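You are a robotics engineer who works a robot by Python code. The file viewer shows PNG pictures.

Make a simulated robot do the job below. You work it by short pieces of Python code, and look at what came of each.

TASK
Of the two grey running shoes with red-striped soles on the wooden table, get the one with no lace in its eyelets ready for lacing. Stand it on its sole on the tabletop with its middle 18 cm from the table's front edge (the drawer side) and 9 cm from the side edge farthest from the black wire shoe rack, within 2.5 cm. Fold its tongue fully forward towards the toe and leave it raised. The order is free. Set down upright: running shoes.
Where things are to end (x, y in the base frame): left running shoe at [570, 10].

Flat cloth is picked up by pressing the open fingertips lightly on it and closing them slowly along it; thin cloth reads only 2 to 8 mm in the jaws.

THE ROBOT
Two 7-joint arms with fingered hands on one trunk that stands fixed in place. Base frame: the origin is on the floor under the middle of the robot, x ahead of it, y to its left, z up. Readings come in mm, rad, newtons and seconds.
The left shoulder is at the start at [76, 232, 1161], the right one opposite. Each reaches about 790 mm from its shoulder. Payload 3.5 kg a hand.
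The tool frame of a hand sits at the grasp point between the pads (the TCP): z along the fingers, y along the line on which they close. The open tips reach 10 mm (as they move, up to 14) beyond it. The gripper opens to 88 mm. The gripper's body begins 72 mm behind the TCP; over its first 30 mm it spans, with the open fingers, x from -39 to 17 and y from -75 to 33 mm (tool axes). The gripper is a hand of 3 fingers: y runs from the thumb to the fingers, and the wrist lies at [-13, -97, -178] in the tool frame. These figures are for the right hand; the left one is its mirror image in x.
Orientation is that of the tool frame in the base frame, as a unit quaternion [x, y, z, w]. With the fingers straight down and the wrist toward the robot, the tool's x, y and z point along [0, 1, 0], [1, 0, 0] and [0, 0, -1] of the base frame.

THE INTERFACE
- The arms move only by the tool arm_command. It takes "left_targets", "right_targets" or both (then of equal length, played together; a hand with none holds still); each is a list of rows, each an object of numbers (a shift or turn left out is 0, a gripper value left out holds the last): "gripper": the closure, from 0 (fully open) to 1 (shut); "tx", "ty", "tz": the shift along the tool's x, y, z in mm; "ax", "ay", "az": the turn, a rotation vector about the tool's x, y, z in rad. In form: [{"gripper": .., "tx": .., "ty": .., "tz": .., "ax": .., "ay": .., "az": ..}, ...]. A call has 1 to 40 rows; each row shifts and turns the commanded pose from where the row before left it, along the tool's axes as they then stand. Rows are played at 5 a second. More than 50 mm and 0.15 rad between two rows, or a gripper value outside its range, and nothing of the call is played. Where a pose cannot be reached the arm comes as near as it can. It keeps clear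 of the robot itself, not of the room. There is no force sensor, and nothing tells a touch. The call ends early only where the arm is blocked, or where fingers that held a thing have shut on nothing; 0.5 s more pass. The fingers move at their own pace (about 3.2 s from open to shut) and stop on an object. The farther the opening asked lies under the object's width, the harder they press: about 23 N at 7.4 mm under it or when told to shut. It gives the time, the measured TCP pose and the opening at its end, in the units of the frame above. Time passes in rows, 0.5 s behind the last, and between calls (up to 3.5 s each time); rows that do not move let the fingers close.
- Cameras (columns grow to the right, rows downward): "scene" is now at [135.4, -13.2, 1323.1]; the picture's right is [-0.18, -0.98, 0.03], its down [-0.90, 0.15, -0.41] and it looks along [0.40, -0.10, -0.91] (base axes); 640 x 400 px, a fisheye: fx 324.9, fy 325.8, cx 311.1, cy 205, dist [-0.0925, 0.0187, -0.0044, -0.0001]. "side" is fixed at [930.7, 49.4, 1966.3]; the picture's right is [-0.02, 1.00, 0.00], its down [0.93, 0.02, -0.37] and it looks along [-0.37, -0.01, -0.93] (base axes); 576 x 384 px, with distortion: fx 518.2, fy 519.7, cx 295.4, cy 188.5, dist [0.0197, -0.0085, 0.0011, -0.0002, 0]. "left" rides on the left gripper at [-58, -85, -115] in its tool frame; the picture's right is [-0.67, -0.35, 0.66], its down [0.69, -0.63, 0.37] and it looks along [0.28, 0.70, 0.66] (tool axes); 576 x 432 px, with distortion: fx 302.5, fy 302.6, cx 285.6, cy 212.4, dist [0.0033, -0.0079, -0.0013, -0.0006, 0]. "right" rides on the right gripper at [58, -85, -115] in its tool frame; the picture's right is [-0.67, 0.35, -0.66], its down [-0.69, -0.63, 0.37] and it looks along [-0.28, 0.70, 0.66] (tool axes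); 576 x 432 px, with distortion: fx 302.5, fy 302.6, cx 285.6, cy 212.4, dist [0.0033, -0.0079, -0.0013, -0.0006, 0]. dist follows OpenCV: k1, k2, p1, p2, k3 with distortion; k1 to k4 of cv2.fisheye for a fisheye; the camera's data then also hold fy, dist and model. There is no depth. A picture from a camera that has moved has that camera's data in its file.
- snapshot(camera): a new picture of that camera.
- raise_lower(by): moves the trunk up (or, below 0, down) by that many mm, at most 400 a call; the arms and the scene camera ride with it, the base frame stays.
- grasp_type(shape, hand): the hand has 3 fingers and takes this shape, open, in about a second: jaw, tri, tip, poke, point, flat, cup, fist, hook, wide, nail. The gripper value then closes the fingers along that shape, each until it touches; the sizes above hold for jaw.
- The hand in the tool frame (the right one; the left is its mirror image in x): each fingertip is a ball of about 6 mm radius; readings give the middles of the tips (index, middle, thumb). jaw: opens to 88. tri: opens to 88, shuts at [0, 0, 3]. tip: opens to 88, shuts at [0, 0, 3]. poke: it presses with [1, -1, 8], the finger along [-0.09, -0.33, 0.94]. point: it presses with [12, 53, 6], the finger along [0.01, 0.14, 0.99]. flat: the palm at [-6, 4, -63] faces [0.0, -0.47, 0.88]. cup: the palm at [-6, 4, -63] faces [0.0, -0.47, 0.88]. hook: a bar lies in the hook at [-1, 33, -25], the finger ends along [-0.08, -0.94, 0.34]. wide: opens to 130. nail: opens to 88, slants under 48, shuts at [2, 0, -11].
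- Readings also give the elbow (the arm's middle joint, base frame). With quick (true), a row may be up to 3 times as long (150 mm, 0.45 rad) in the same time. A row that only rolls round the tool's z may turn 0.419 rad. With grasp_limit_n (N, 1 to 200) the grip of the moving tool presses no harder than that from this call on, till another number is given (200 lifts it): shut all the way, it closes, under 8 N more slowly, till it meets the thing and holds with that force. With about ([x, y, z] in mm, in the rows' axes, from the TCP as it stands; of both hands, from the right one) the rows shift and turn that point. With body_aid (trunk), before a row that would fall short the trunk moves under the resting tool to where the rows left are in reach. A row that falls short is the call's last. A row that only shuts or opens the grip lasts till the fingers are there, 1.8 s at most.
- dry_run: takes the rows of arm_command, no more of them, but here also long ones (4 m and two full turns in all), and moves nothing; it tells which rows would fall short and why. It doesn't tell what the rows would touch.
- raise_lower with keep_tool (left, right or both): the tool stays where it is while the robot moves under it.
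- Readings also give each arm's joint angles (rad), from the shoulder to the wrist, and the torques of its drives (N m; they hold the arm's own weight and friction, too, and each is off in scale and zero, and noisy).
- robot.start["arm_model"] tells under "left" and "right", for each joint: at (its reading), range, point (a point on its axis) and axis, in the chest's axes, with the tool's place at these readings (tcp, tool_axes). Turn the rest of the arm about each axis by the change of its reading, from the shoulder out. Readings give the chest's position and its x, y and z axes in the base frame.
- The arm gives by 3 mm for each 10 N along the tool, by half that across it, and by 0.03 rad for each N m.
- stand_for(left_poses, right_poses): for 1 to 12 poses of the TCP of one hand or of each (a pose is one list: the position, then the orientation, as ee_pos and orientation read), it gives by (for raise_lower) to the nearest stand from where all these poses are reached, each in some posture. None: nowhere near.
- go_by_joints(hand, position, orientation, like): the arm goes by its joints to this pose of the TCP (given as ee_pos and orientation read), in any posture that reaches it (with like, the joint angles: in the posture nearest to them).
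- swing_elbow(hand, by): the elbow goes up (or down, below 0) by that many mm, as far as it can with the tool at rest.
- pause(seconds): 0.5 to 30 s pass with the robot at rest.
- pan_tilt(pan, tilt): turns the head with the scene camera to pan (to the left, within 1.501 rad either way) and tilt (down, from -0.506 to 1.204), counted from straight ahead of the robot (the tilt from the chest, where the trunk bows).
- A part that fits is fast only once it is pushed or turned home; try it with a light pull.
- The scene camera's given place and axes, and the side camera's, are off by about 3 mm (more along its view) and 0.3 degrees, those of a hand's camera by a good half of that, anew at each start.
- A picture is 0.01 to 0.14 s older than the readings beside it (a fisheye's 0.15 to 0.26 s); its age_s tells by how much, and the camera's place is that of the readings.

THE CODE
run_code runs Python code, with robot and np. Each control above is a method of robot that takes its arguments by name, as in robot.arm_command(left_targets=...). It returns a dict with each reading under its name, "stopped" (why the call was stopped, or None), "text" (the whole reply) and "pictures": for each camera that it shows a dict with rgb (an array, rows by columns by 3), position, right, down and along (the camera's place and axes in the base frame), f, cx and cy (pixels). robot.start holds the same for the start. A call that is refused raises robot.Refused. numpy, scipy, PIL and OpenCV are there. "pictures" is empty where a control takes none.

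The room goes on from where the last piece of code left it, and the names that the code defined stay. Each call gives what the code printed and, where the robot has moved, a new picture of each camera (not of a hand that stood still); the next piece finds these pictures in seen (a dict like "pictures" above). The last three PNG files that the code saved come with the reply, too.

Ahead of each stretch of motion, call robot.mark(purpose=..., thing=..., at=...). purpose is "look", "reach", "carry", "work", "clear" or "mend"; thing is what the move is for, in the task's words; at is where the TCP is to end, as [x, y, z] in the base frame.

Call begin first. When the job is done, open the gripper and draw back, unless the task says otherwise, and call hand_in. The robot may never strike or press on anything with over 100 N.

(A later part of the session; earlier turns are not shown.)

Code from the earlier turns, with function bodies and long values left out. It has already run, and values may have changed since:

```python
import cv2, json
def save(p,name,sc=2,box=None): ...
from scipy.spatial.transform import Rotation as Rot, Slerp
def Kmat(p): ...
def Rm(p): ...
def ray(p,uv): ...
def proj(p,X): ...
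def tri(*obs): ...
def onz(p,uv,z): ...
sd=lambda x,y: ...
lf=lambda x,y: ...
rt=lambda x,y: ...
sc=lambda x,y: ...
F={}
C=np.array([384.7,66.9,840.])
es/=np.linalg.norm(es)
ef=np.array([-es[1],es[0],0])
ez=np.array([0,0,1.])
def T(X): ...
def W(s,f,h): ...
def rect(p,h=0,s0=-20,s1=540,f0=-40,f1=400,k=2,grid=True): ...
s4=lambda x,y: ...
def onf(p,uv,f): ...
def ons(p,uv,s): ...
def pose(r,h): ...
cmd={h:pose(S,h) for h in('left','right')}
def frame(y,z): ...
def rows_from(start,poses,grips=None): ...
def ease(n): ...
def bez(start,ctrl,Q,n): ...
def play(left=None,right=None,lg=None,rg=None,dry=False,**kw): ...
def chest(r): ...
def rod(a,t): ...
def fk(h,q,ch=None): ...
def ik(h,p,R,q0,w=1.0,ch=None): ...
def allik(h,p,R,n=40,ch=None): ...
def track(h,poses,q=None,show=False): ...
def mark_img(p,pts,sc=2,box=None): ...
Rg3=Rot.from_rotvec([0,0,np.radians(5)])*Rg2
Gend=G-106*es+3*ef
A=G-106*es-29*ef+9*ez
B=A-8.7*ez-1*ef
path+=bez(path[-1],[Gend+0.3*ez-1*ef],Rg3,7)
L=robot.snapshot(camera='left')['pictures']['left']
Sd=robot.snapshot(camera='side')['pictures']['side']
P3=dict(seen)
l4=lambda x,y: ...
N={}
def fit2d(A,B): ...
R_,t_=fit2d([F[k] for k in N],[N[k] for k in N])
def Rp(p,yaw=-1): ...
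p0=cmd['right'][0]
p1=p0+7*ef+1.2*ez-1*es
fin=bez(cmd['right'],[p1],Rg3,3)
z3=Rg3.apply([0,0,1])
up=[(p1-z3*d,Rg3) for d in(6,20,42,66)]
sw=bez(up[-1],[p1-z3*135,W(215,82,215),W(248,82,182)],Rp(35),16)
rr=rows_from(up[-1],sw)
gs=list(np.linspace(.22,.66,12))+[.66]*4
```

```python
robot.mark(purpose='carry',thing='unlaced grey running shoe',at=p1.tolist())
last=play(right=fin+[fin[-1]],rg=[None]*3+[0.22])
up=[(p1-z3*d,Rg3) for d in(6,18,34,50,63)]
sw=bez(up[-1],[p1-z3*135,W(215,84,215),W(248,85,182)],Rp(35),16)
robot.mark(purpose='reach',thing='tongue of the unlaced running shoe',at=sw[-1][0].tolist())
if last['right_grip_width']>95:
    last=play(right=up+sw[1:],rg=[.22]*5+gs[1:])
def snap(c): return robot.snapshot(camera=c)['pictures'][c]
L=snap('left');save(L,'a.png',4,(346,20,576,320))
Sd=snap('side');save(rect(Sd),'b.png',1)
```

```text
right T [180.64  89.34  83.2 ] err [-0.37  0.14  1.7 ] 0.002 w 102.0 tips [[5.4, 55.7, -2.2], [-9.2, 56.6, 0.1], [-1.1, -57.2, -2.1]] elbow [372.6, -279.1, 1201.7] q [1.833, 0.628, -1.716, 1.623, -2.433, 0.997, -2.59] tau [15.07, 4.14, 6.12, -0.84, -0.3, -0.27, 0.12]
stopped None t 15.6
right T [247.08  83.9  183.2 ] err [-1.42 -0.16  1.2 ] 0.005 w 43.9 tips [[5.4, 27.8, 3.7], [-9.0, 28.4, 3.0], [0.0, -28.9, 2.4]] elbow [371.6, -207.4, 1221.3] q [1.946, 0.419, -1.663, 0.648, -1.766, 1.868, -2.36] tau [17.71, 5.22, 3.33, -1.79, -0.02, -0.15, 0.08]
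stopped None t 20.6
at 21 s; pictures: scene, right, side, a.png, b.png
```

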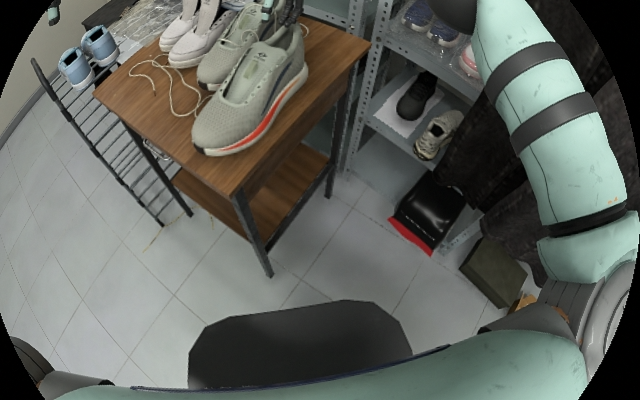

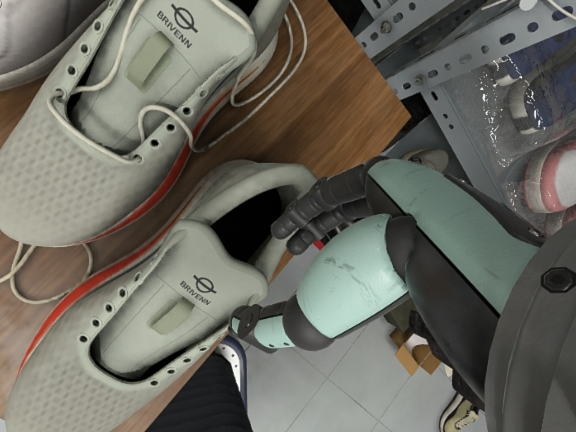

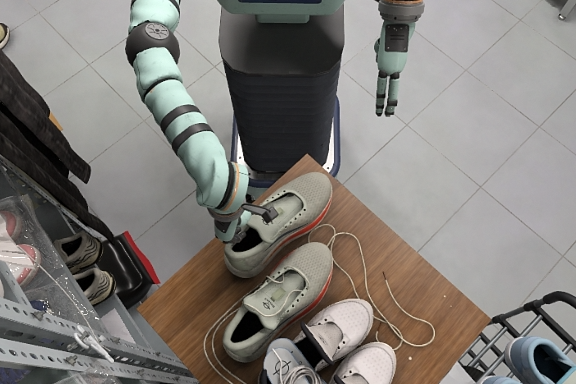

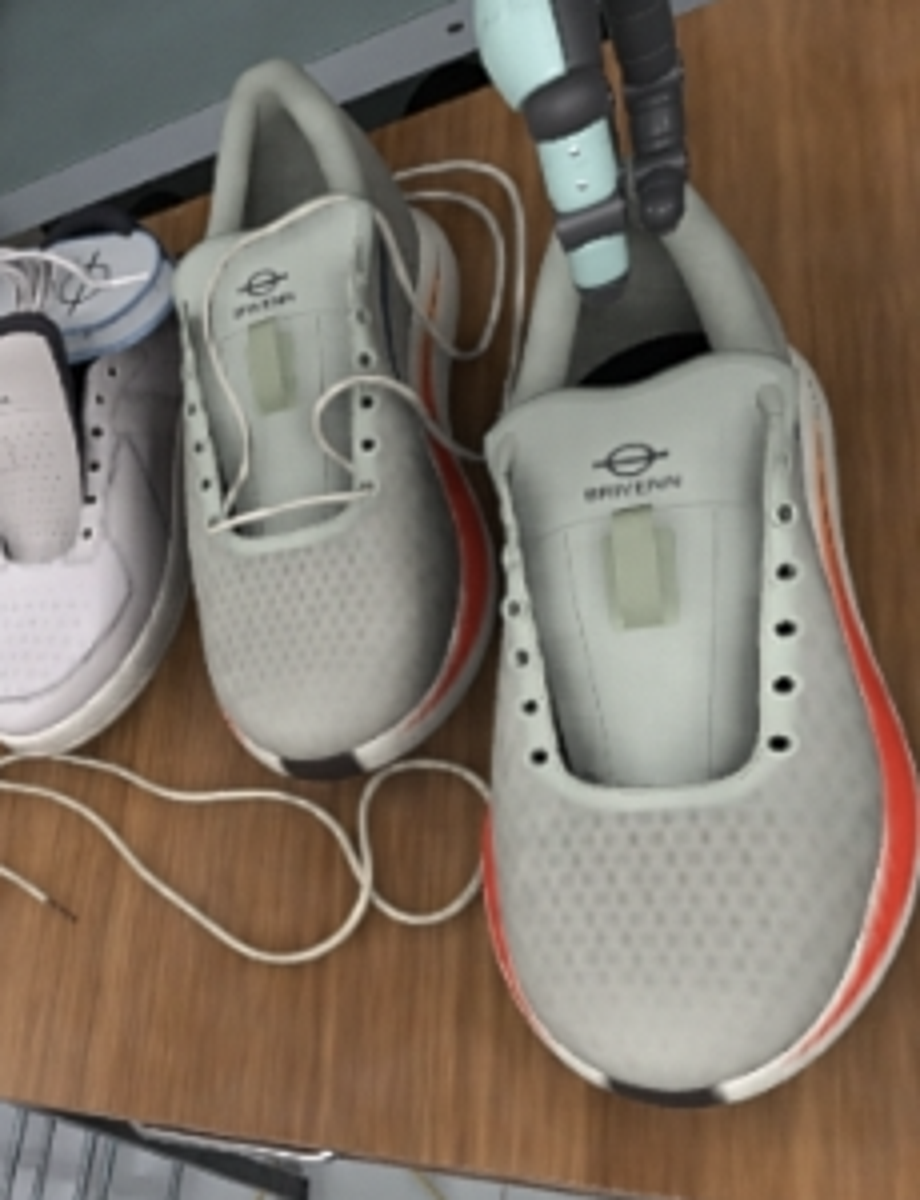

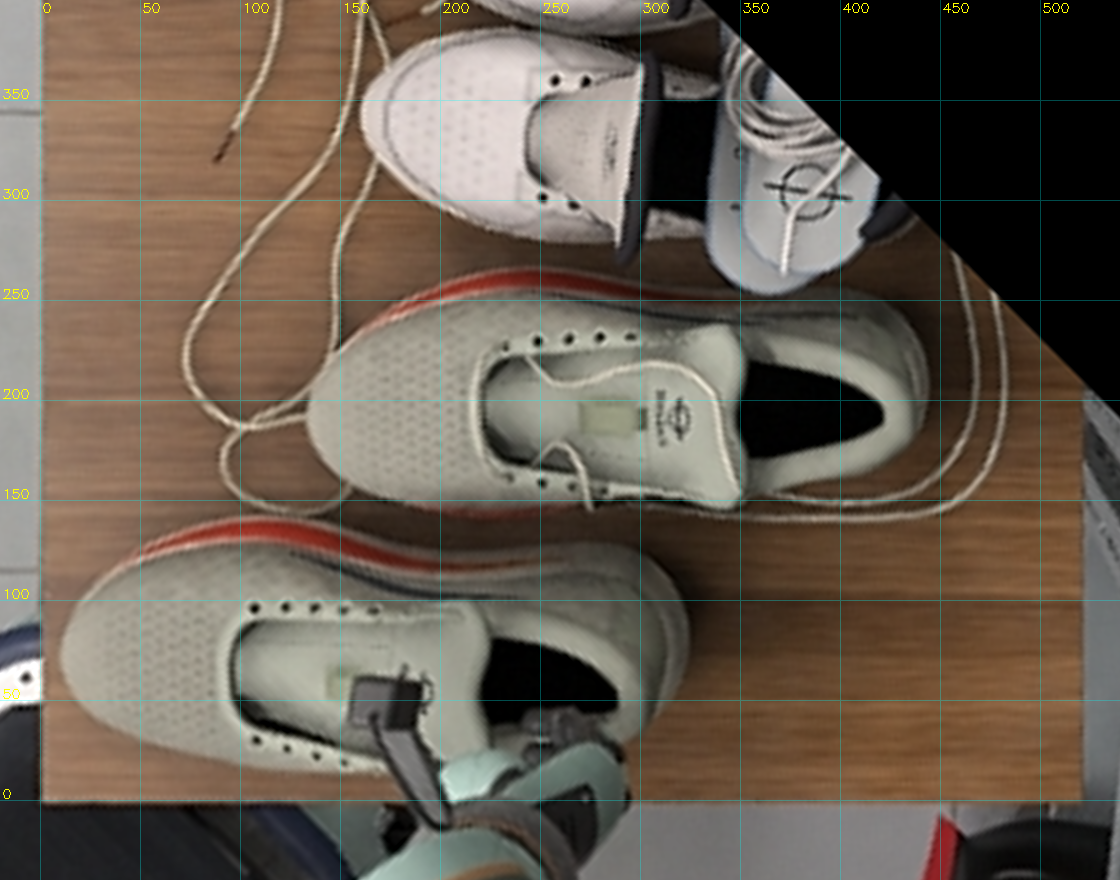

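```python
P4=dict(seen);P4['left']=L
l4=lambda x,y:(L,(346+(x+.5)/4-.5,20+(y+.5)/4-.5))
def sr(x,y,p=None):
    p=p or Sd;return (p,tuple(proj(p,W(-20+x/2,400-y/2,0))[0]))
r_=lambda x,y:(P4['right'],(x,y))
N={}
for n,o in dict(eyeL1=[l4(779,742),r_(154,384),sr(256,740)],eyeL2=[l4(783,684),r_(170,371),sr(287,748)],eyeL3=[l4(785,627),r_(186,361),sr(317,756)],eyeM1=[l4(539,756),r_(83,338),sr(254,608)],eyeM2=[l4(529,706),r_(94,321),sr(285,607)],eyeM3=[l4(522,657),r_(106,306),sr(314,608)],logo=[l4(630,460),r_(204,284)],notch=[l4(655,378),r_(232,258),sr(481,690)]).items():
    N[n],e=tri(*o);print(n,T(N[n]),T(N[n])-T(F[n]),e)
ks=[k for k in N if 'eye' in k]
R_,t_=fit2d([F[k] for k in ks],[N[k] for k in ks]);print(np.degrees(R_.as_rotvec()))
for k in('mid','toe','heelTop','notch','logo','throat','lobeL','lobeM'): X=R_.apply(F[k])+t_;print(k,X,T(X))
for u in[(212,225),(235,203),(260,193),(278,190)]: print('collar M',T(onz(P4['right'],u,840+122)))
save(mark_img(P4['right'],N,3,(60,140,400,420)),'a.png',1)
save(P4['scene'],'b.png',6,(180,0,340,165))
```

```text
eyeL1 [128.96  55.85  86.6 ] [-103.52    2.51    0.44] [[-0.0, -0.4], [1.6, -1.8], [0.6, -0.6]]
eyeL2 [144.87  54.27  92.1 ] [-103.27    4.03    0.17] [[-0.3, -0.1], [2.3, -1.2], [0.7, -0.4]]
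eyeL3 [159.95  52.74  99.36] [-103.16    5.18    0.5 ] [[-0.2, -0.2], [2.5, -1.8], [0.8, -0.5]]
eyeM1 [128.79 117.13  86.47] [-108.49    3.12    0.48] [[-0.0, -0.3], [1.5, -0.6], [0.5, -0.2]]
eyeM2 [144.46 119.46  92.39] [-108.44    4.53    0.3 ] [[-0.3, -0.2], [2.7, -0.1], [0.7, -0.1]]
eyeM3 [159.32 120.73  99.16] [-108.87    5.63    1.05] [[-0.6, -0.1], [3.4, 0.0], [0.8, -0.1]]
logo [212.1   87.48 122.16] [-104.74    9.87   -2.93] [[-0.5, 0.3], [0.9, 0.2]]
notch [239.36  84.46 120.52] [-101.96   10.05  -11.13] [[-3.7, 2.8], [3.6, -2.7], [-1.0, -1.6]]
[0.   0.   4.71]
mid [573.58   7.09 840.49] [177.56  87.9    0.49]
toe [468.77 110.01 879.42] [30.68 89.36 39.42]
heelTop [668.91 -87.12 983.43] [311.58  86.13 143.43]
notch [614.23 -34.55 972.14] [235.72  86.08 132.14]
logo [597.28 -16.6  965.58] [211.07  87.25 125.58]
throat [526.73  49.16 922.27] [114.63  85.72  82.27]
lobeL [593.47 -58.7  970.94] [237.51  54.29 130.94]
lobeM [641.12 -11.75 968.71] [239.29 121.16 128.71]
collar M [244.26 110.83 122.  ]
collar M [265.37 109.59 122.  ]
collar M [282.36 101.56 122.  ]
collar M [293.01  93.47 122.  ]
at 21 s; pictures: a.png, b.png
```

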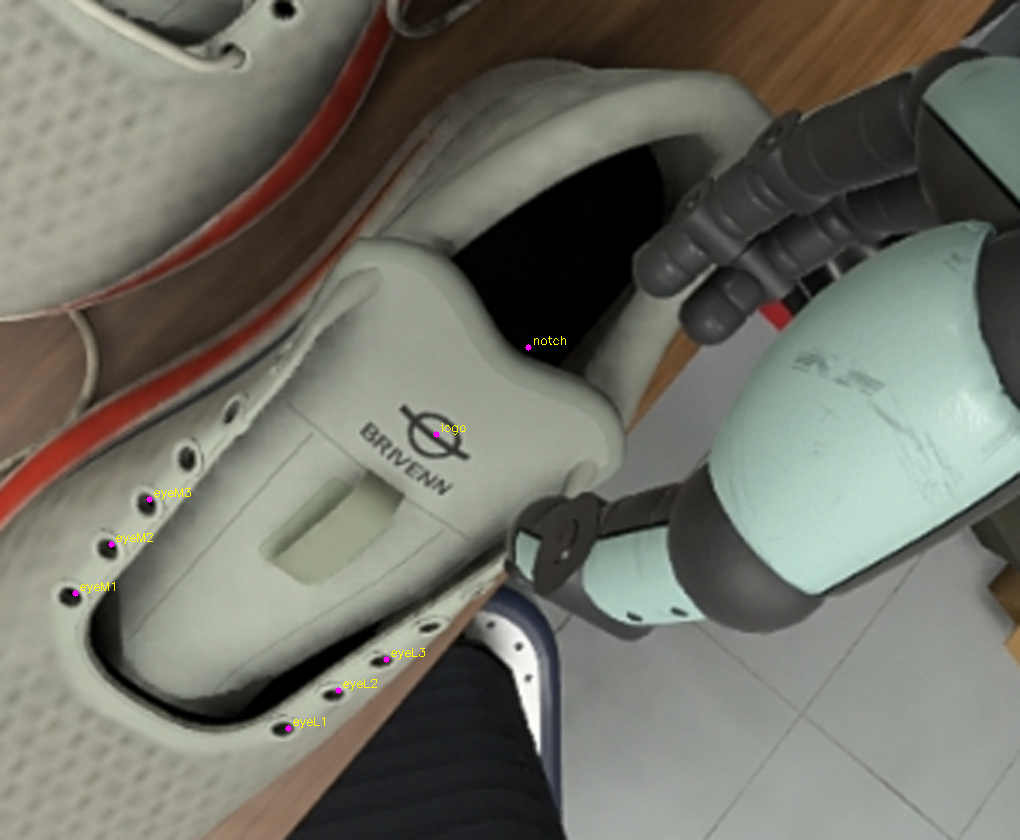

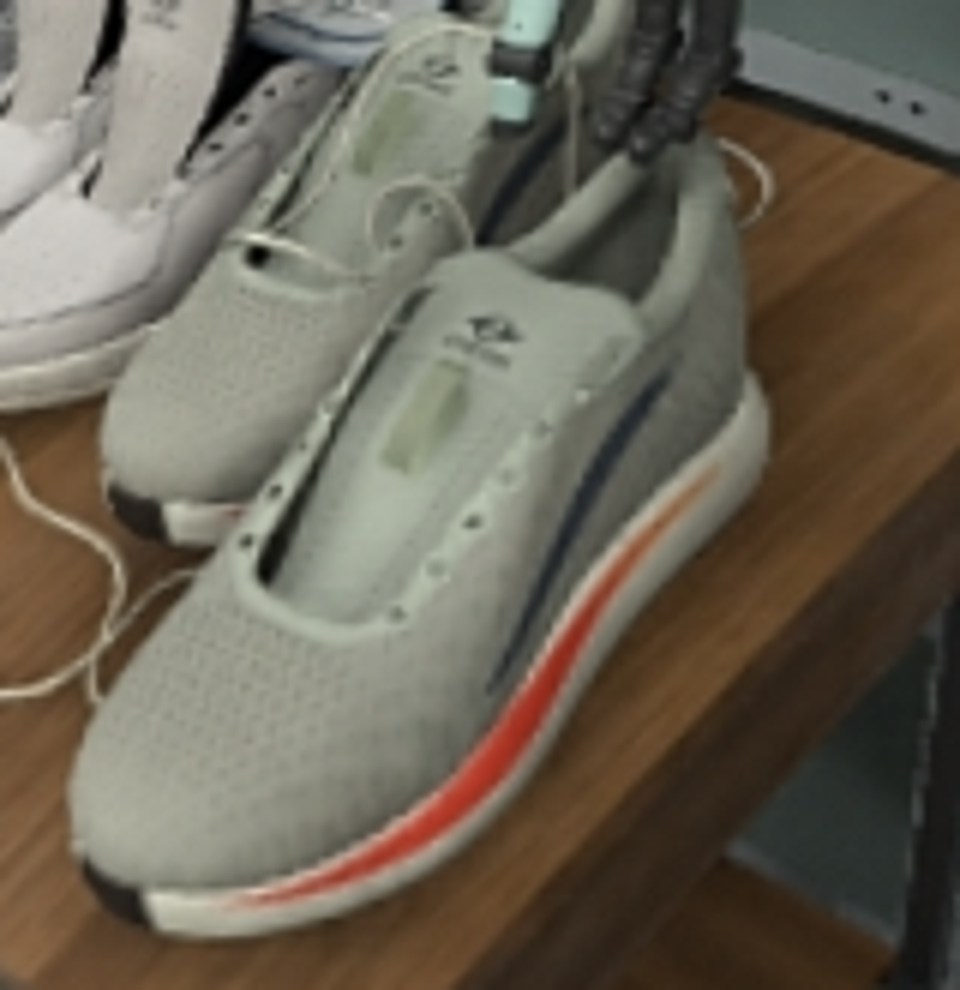

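```python
m=pose(last,'right')
def ontool(p,uv,x):
    o,d=ray(p,uv);o=m[1].inv().apply(o-m[0]);d=m[1].inv().apply(d);return o+d*(x-o[0])/d[0]
r3=lambda x,y:(P4['right'],(60+(x+.5)/3-.5,140+(y+.5)/3-.5))
for n,u,x in[('tip',(662,270),5.4),('dip',(697,197),12),('pip',(782,132),15),('dipc',(718,218),7),('pipc',(806,165),8.5),('mcp',(950,110),11)]: print(n,ontool(*r3(*u),x))
s6=lambda x,y:(P4['scene'],(180+(x+.5)/6-.5,(y+.5)/6-.5))
for u in[(645,148),(680,120),(710,75),(740,70),(700,125)]: print(ontool(*s6(*u),-11))
for u,f in[((640,500),47),((690,505),47),((740,490),52),((775,465),58),((805,440),66)]:
    print('collar',T(R_.apply(onf(*rt(*u),f))+t_))
print('tongue front end',T(onf(*r3(165,690),86)),'notch',T(onf(*r3(512,358),86)),'lobe',T(onf(*r3(440,255),108)))
```

```text
tip [ 5.4  23.13 -0.75]
dip [ 12.    29.4  -13.67]
pip [ 15.    28.03 -37.2 ]
dipc [  7.    28.36 -14.76]
pipc [  8.5   27.09 -37.09]
mcp [ 11.    15.05 -67.45]
[-11.    32.08   5.75]
[-11.    45.12  -5.61]
[-11.    51.66 -22.66]
[-11.    67.67 -27.01]
[-11.    57.55  -5.38]
collar [249.14  59.68 120.42]
collar [265.77  61.05 123.94]
collar [281.21  67.35 132.63]
collar [290.09  74.1  143.84]
collar [298.66  82.83 152.21]
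tongue front end [122.    86.    87.55] notch [235.27  86.   122.37] lobe [241.54 108.    79.35]
at 21 s; pictures: none, as the robot has not moved
```

```python
tipoff=np.array([-1.8,28.1,3.3])
def tp(s,h,p,f=86.8): R=Rp(p);return (W(s,f,h)-R.apply(tipoff),R)
H=np.array([112.,72.])
def arc(ph,r,p): a=np.radians(ph);return tp(H[0]+r*np.cos(a),H[1]+r*np.sin(a),p)
ins=[tp(*v) for v in[(268,159,34.5),(263,149,33),(258,138,31.5),(254,127,30),(251,117,30),(247,109,30),(241,104,31),(235,103,32)]]
lift=[tp(*v) for v in[(229,104,33),(224,108,34),(220,115,35)]]+[arc(ph,116,35) for ph in(26,31,36,41,45,48)]
t=play(right=ins+lift,dry=True)['text'];print(t)
if 'every row' in t:
    robot.mark(purpose='work',thing='tongue of the unlaced running shoe',at=lift[-1][0].tolist())
    last=play(right=ins+lift)
    L=snap('left');save(L,'a.png',4,(346,20,576,320))
    Sc=snap('scene');save(Sc,'b.png',6,(180,0,340,165))
    Sd=snap('side');save(Sd,'c.png',6,(200,140,360,300))
```

```text
every row is in reach
right fingertips at the last pose, as now bent (base frame): [[586.0, 3.0, 1000.0], [576.0, -7.0, 1000.0], [549.0, 32.0, 1033.0]]
right T [167.67  87.96 179.9 ] err [-1.32 -0.13  2.87] 0.007 w 44.1 tips [[5.4, 27.8, 3.7], [-9.0, 28.4, 3.0], [0.0, -28.9, 2.4]] elbow [368.9, -221.8, 1232.7] q [1.962, 0.473, -1.573, 1.007, -1.806, 1.813, -2.019] tau [16.65, 5.04, 5.08, -1.32, -0.01, -0.1, 0.08]
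stopped None t 24.4
at 24 s; pictures: scene, right, side, a.png, b.png, c.png
```

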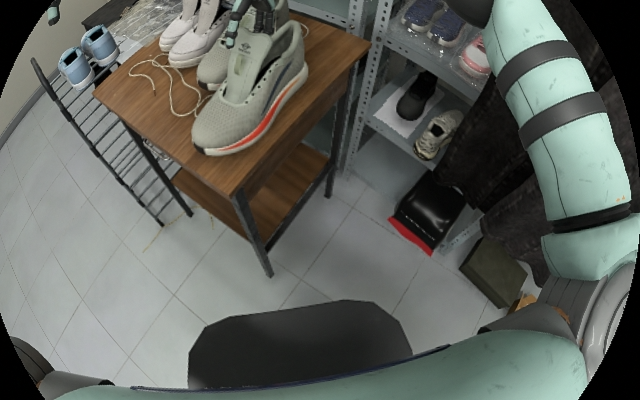

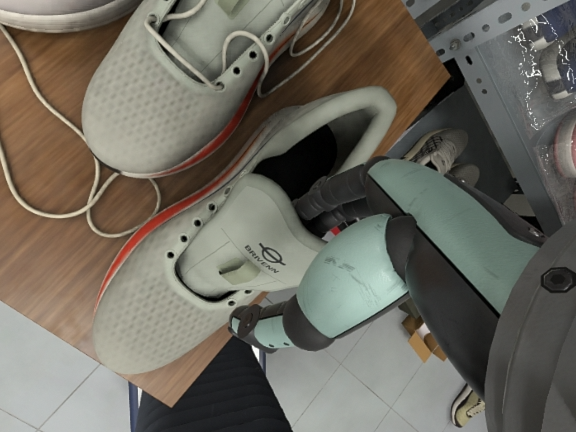

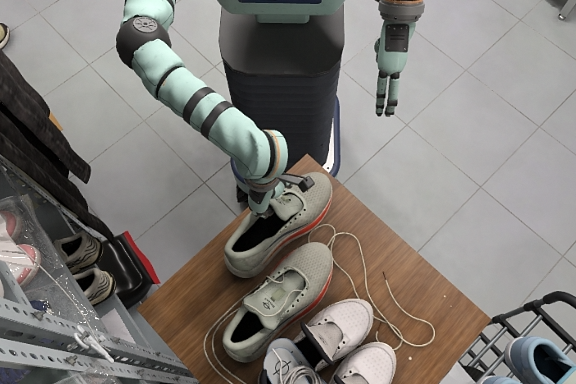

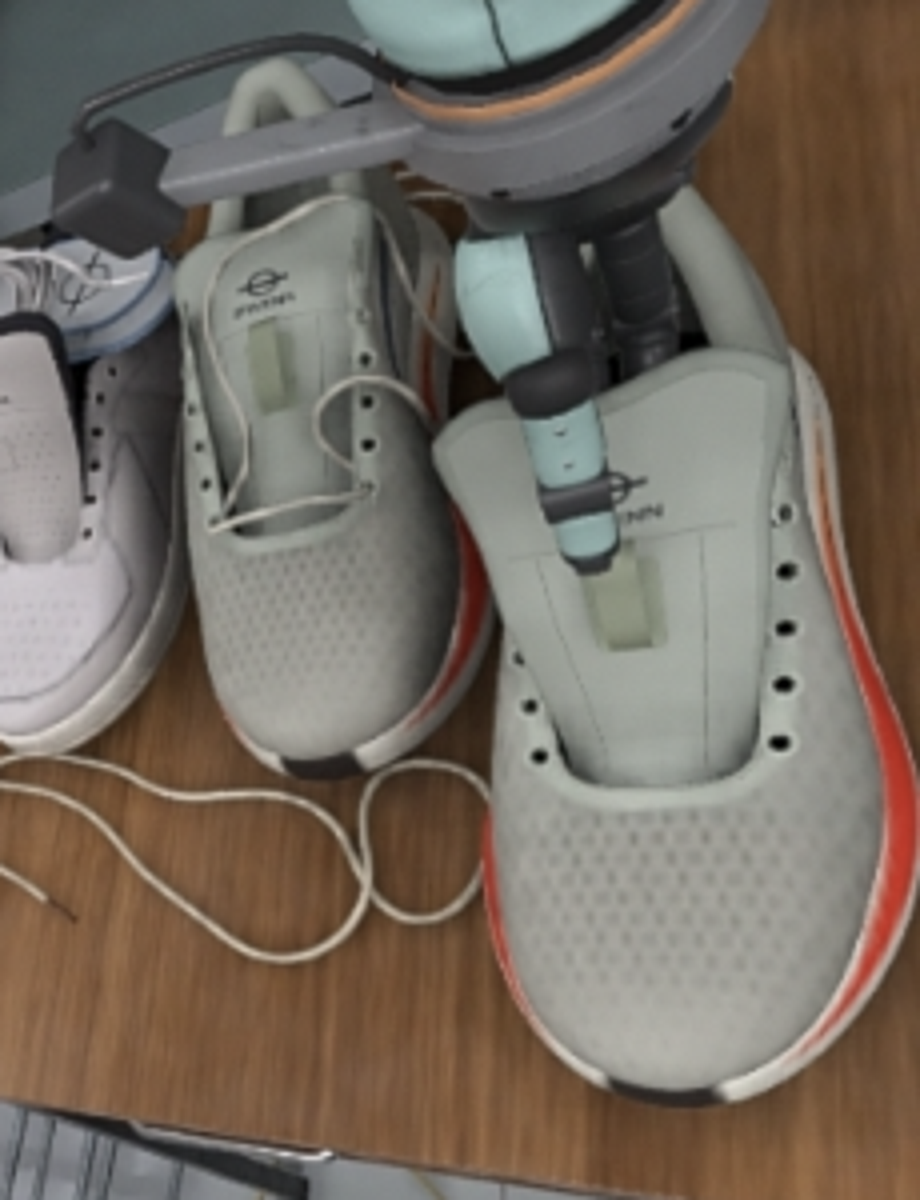

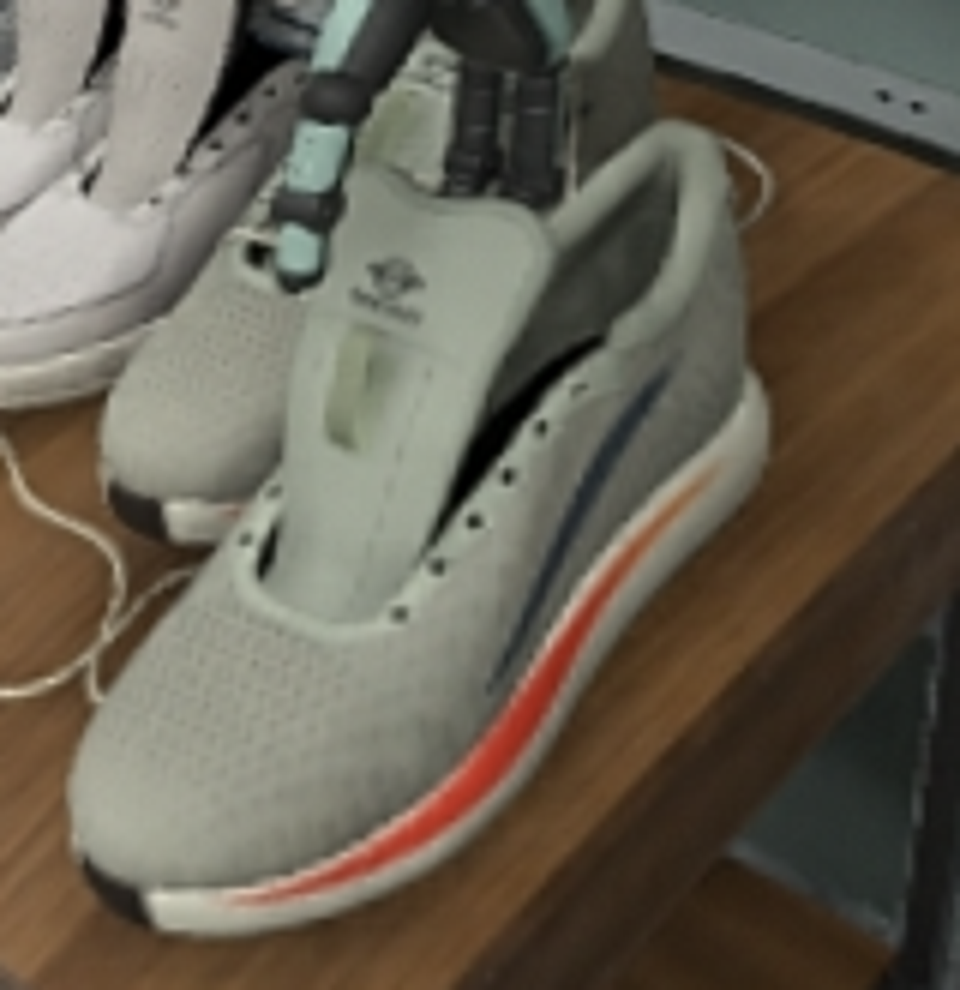

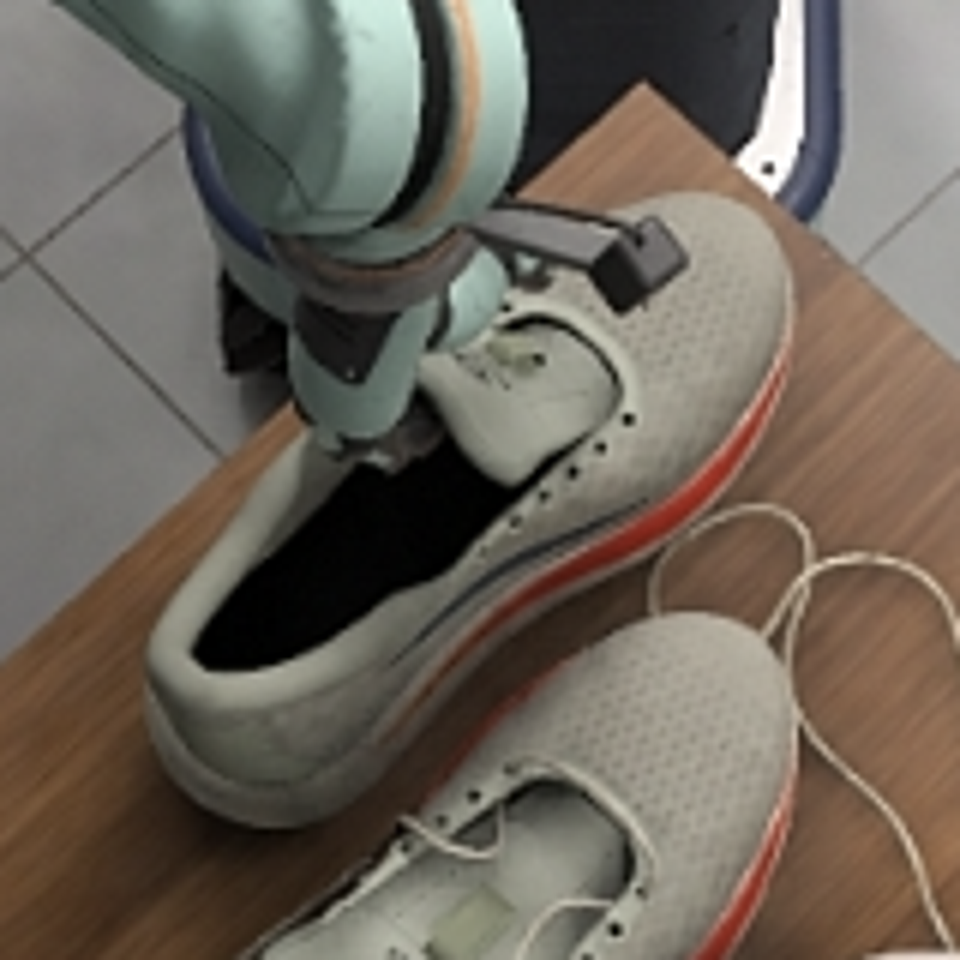

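```python
P5=dict(seen);P5['left']=L;P5['scene']=Sc;P5['side']=Sd
def cr(p,x0,y0,k): return lambda x,y:(p,(x0+(x+.5)/k-.5,y0+(y+.5)/k-.5))
l4=cr(P4['left'],346,20,4);s6=cr(P4['scene'],180,0,6);r3=cr(P4['right'],60,140,3)
A={}
for n,o in dict(logo=[l4(630,460),s6(494,331),r3(434,433)],loopB=[l4(642,625),s6(400,466),r3(290,570)]).items():
    A[n],e=tri(*o);print(n,T(A[n]),e)
l4=cr(L,346,20,4);s6=cr(Sc,180,0,6)
B={}
for n,o in dict(logo=[l4(610,487),s6(397,276),(P5['right'],(271,255))],loopB=[l4(630,648),s6(343,446)]).items():
    B[n],e=tri(*o);print(n,T(B[n]),e)
save(P5['right'],'a.png',4,(150,150,380,360))
```

```text
logo [212.41  86.84 119.21] [[0.6, 1.2], [-0.2, -0.7], [1.2, -0.8]]
loopB [164.82  86.03  99.42] [[1.2, 0.5], [-0.5, -0.5], [0.6, -1.1]]
logo [174.3   85.99 165.05] [[-0.5, 1.4], [-0.5, -0.0], [3.7, -0.8]]
loopB [147.32  87.67 119.61] [[-0.1, 0.4], [0.2, -0.2]]
at 24 s; pictures: a.png
```

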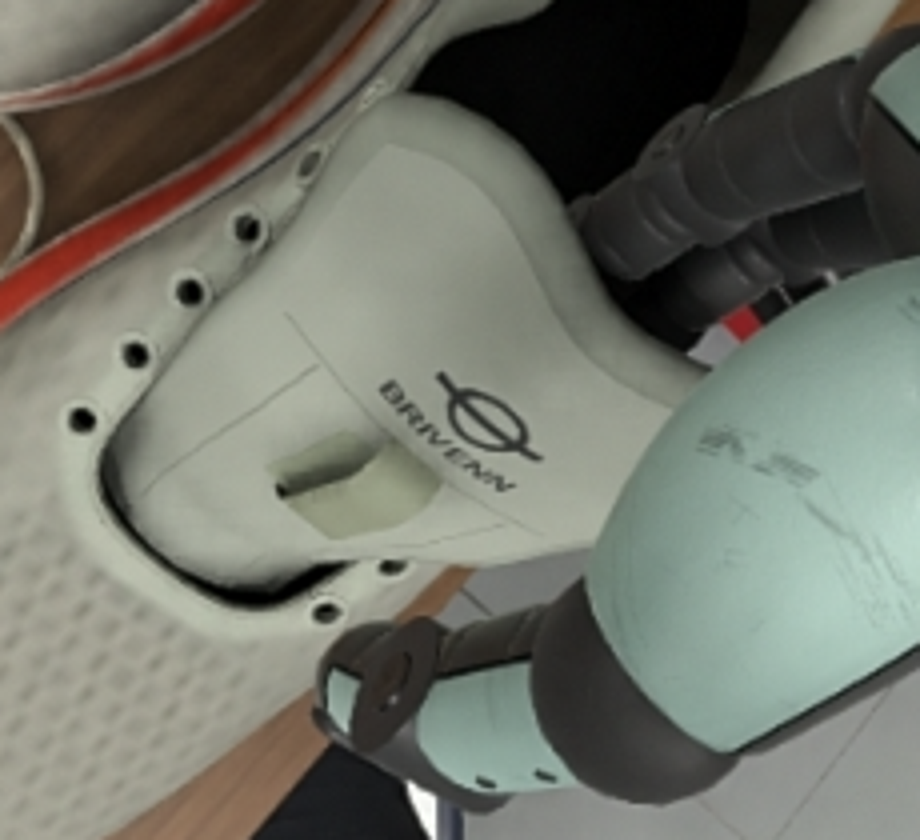

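```python
def shift(ref,cur,box,m=14):
    a=cv2.cvtColor(ref['rgb'],cv2.COLOR_RGB2GRAY).astype(np.float32);b=cv2.cvtColor(cur['rgb'],cv2.COLOR_RGB2GRAY).astype(np.float32)
    x0,y0,x1,y1=box;t=a[y0:y1,x0:x1];b=np.pad(b,m,mode='edge');w=b[y0:y1+2*m,x0:x1+2*m]
    c=cv2.matchTemplate(w,t,cv2.TM_CCOEFF_NORMED);j,i=np.unravel_index(c.argmax(),c.shape)
    def sub(v,k): return 0 if k in(0,len(v)-1) else .5*(v[k-1]-v[k+1])/(v[k-1]-2*v[k]+v[k+1])
    return np.array([i-m+sub(c[j],i),j-m+sub(c[:,i],j),c.max()])
def look():
    global L,Sc,Sd
    L=snap('left');Sc=snap('scene');Sd=snap('side')
    a=shift(P5['left'],L,(490,275,545,303))[:2]-shift(P5['left'],L,(400,170,450,215))[:2]
    b=shift(P5['side'],Sd,(220,250,256,280));c=shift(P5['scene'],Sc,(290,62,314,95))
    print('toe(left)',a,'heel(side)',b,'heel(scene)',c)
    return max(np.linalg.norm(a),np.linalg.norm(b[:2]),np.linalg.norm(c[:2]))
def show():
    save(L,'a.png',4,(346,60,576,340));save(Sc,'b.png',6,(170,0,330,165));save(Sd,'c.png',6,(200,140,360,300))
H=np.array([120.,79.]);ph=49.;pit=lambda ph:float(np.interp(ph,[49,58,130],[35,32,-28]))
rad=lambda ph:float(np.interp(ph,[49,60],[105,100]))
hist=[]
def advance(to,step=9):
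    global ph,last
    while ph<to-.1:
        ps=[arc(a,rad(a),pit(a)) for a in np.linspace(ph,ph+step,4)[1:]];ph+=step
        last=play(right=ps);print('ph',ph);mv=look();hist.append((ph,last,L,Sc,Sd))
        if mv>0.7 or last['stopped']: break
robot.mark(purpose='work',thing='tongue of the unlaced running shoe',at=arc(85,100,pit(85))[0].tolist())
advance(76);show()
```

```text
right T [150.15  89.29 183.7 ] err [-0.71  1.1   1.43] 0.003 w 44.1 tips [[5.4, 27.8, 3.7], [-9.0, 28.4, 3.0], [0.0, -28.9, 2.4]] elbow [366.6, -213.1, 1242.1] q [1.995, 0.459, -1.58, 1.061, -1.831, 1.813, -1.95] tau [16.42, 4.49, 5.06, -1.83, -0.1, -0.15, 0.1]
stopped None t 25.9
ph 58.0
toe(left) [ 0.05 -0.04] heel(side) [0.02 0.04 1.  ] heel(scene) [0.02 0.01 1.  ]
right T [133.46  89.18 187.1 ] err [-0.93  1.12  1.39] 0.007 w 44.1 tips [[5.4, 27.8, 3.7], [-9.0, 28.4, 3.0], [0.0, -28.9, 2.4]] elbow [362.4, -203.2, 1255.8] q [2.058, 0.438, -1.62, 1.166, -1.902, 1.813, -1.819] tau [15.78, 5.15, 5.02, -1.6, -0.19, -0.11, 0.12]
stopped None t 26.9
ph 67.0
toe(left) [ 0.07 -0.06] heel(side) [-0.01  0.02  1.  ] heel(scene) [0.04 0.03 1.  ]
right T [118.37  87.98 188.6 ] err [-0.7  -0.81  1.2 ] 0.003 w 44.1 tips [[5.4, 27.8, 3.7], [-9.0, 28.4, 3.0], [0.0, -28.9, 2.4]] elbow [354.9, -185.1, 1269.2] q [2.119, 0.393, -1.663, 1.225, -1.965, 1.836, -1.728] tau [15.35, 5.18, 4.79, -2.45, -0.12, -0.1, 0.09]
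stopped None t 27.8
ph 76.0
toe(left) [ 0.07 -0.09] heel(side) [-0.01  0.09  0.99] heel(scene) [0.1 0.1 1. ]
at 28 s; pictures: scene, right, side, a.png, b.png, c.png
```

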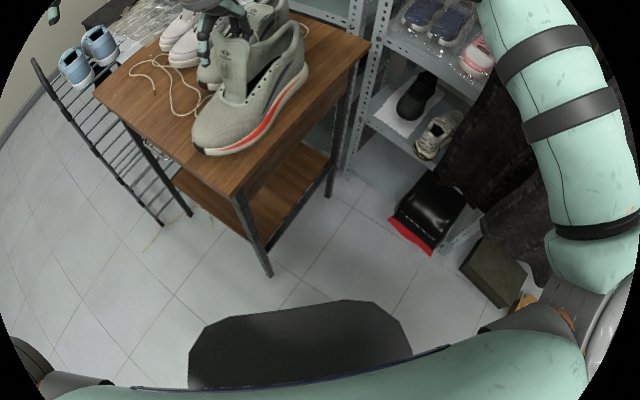

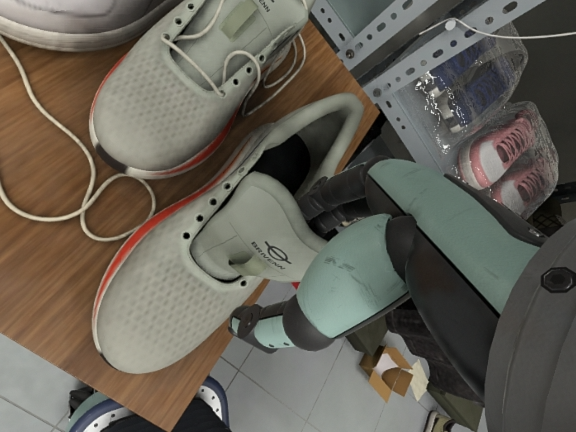

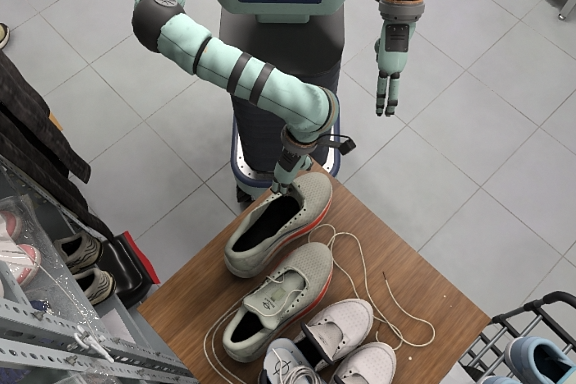

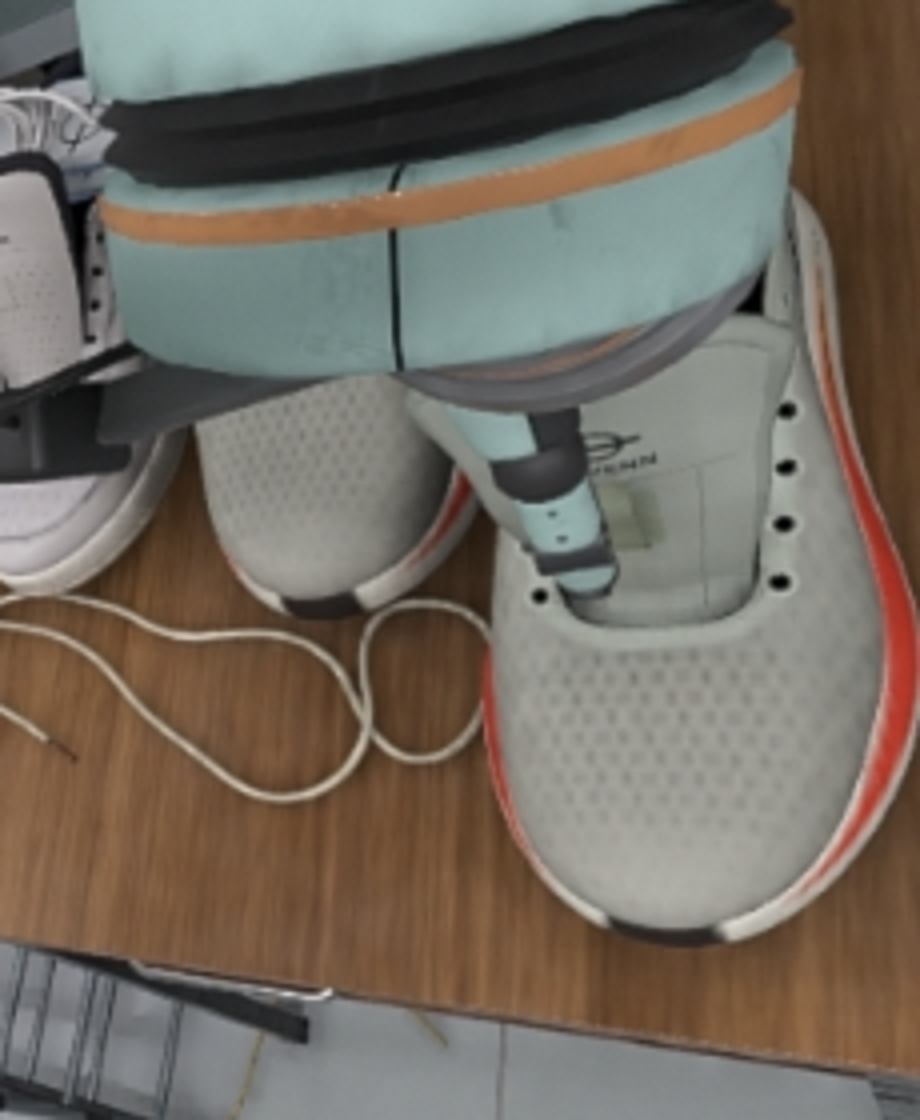

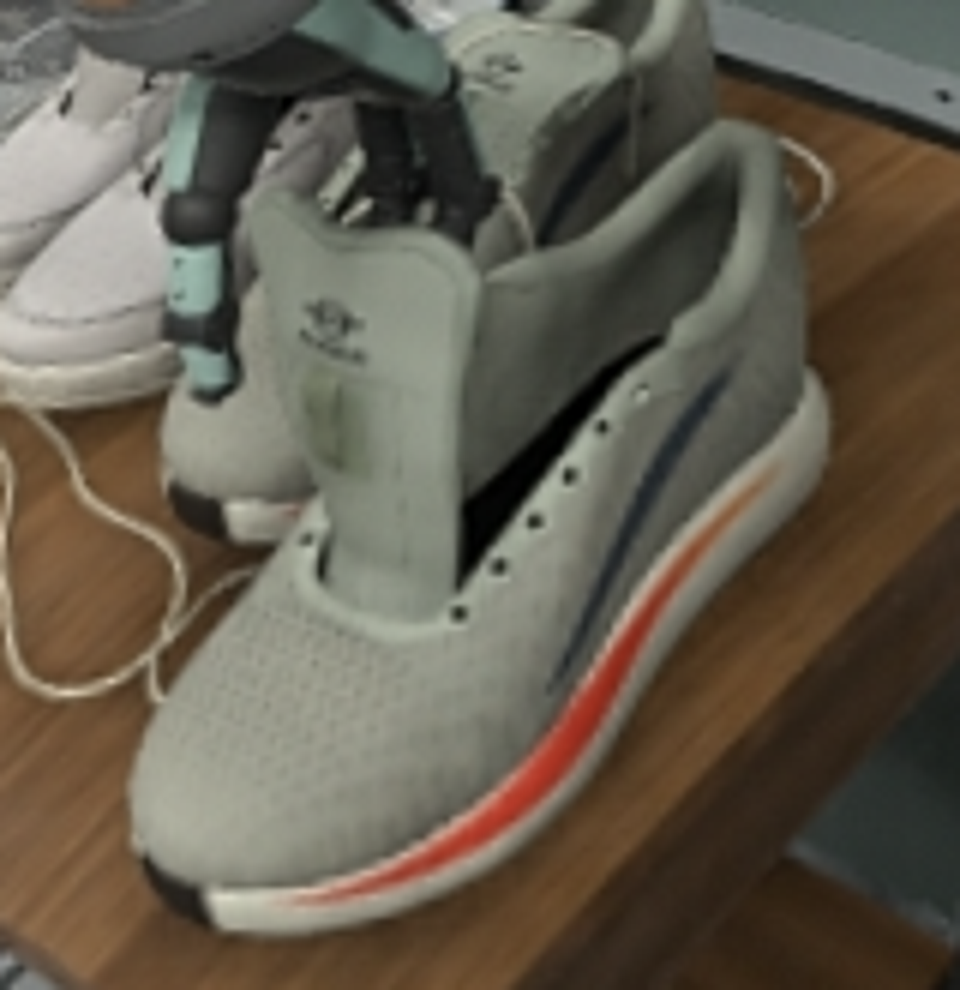

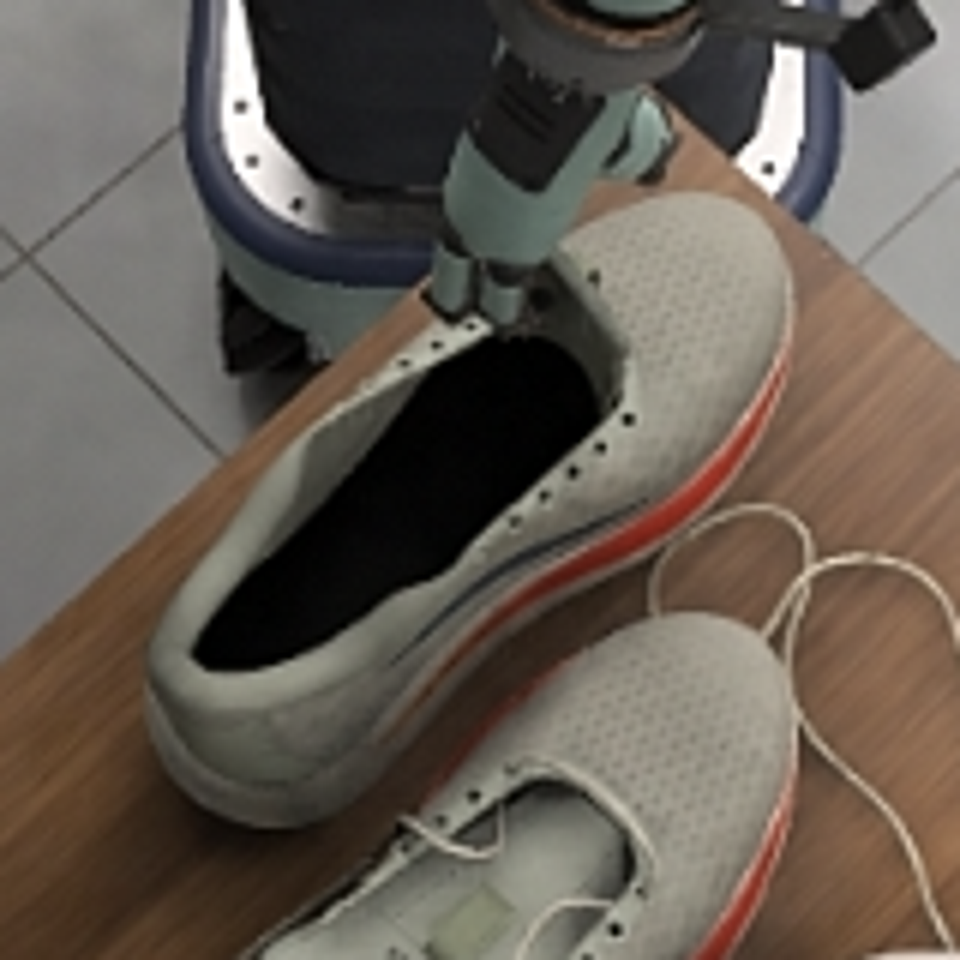

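```python
l4=cr(L,346,60,4);s6=cr(Sc,170,0,6)
X,e=tri(l4(597,445),s6(334,320),(seen['right'],(278,254)));print(T(X),e)
def look():
    global L,Sc,Sd
    L=snap('left');Sc=snap('scene');Sd=snap('side')
    a=shift(P5['scene'],Sc,(190,130,240,158))
    b=shift(P5['side'],Sd,(220,250,256,280));c=shift(P5['scene'],Sc,(290,62,314,95))
    print('toe(scene)',a,'heel(side)',b,'heel(scene)',c)
    return max(np.linalg.norm(a[:2]),np.linalg.norm(b[:2]),np.linalg.norm(c[:2]))
pit=lambda ph:17+(ph-76)*.38
robot.mark(purpose='work',thing='tongue of the unlaced running shoe',at=arc(100,100,pit(100))[0].tolist())
advance(100,8);show()
```

```text
[129.89  85.9  180.88] [[0.0, 0.3], [0.1, -0.1], [0.2, -0.2]]
right T [103.84  86.21 192.4 ] err [-2.96 -1.08  1.22] 0.007 w 44.5 tips [[5.4, 27.8, 3.7], [-8.0, 29.6, 3.7], [0.0, -28.9, 2.4]] elbow [355.9, -187.1, 1267.8] q [2.117, 0.398, -1.634, 1.237, -1.937, 1.841, -1.721] tau [14.55, 5.57, 5.28, -2.05, 0.0, 0.03, 0.05]
stopped None t 28.8
ph 84.0
toe(scene) [-0.18  6.11  0.91] heel(side) [10.14  1.56  0.94] heel(scene) [-9.99  1.81  0.92]
at 29 s; pictures: scene, right, side, a.png, b.png, c.png
```

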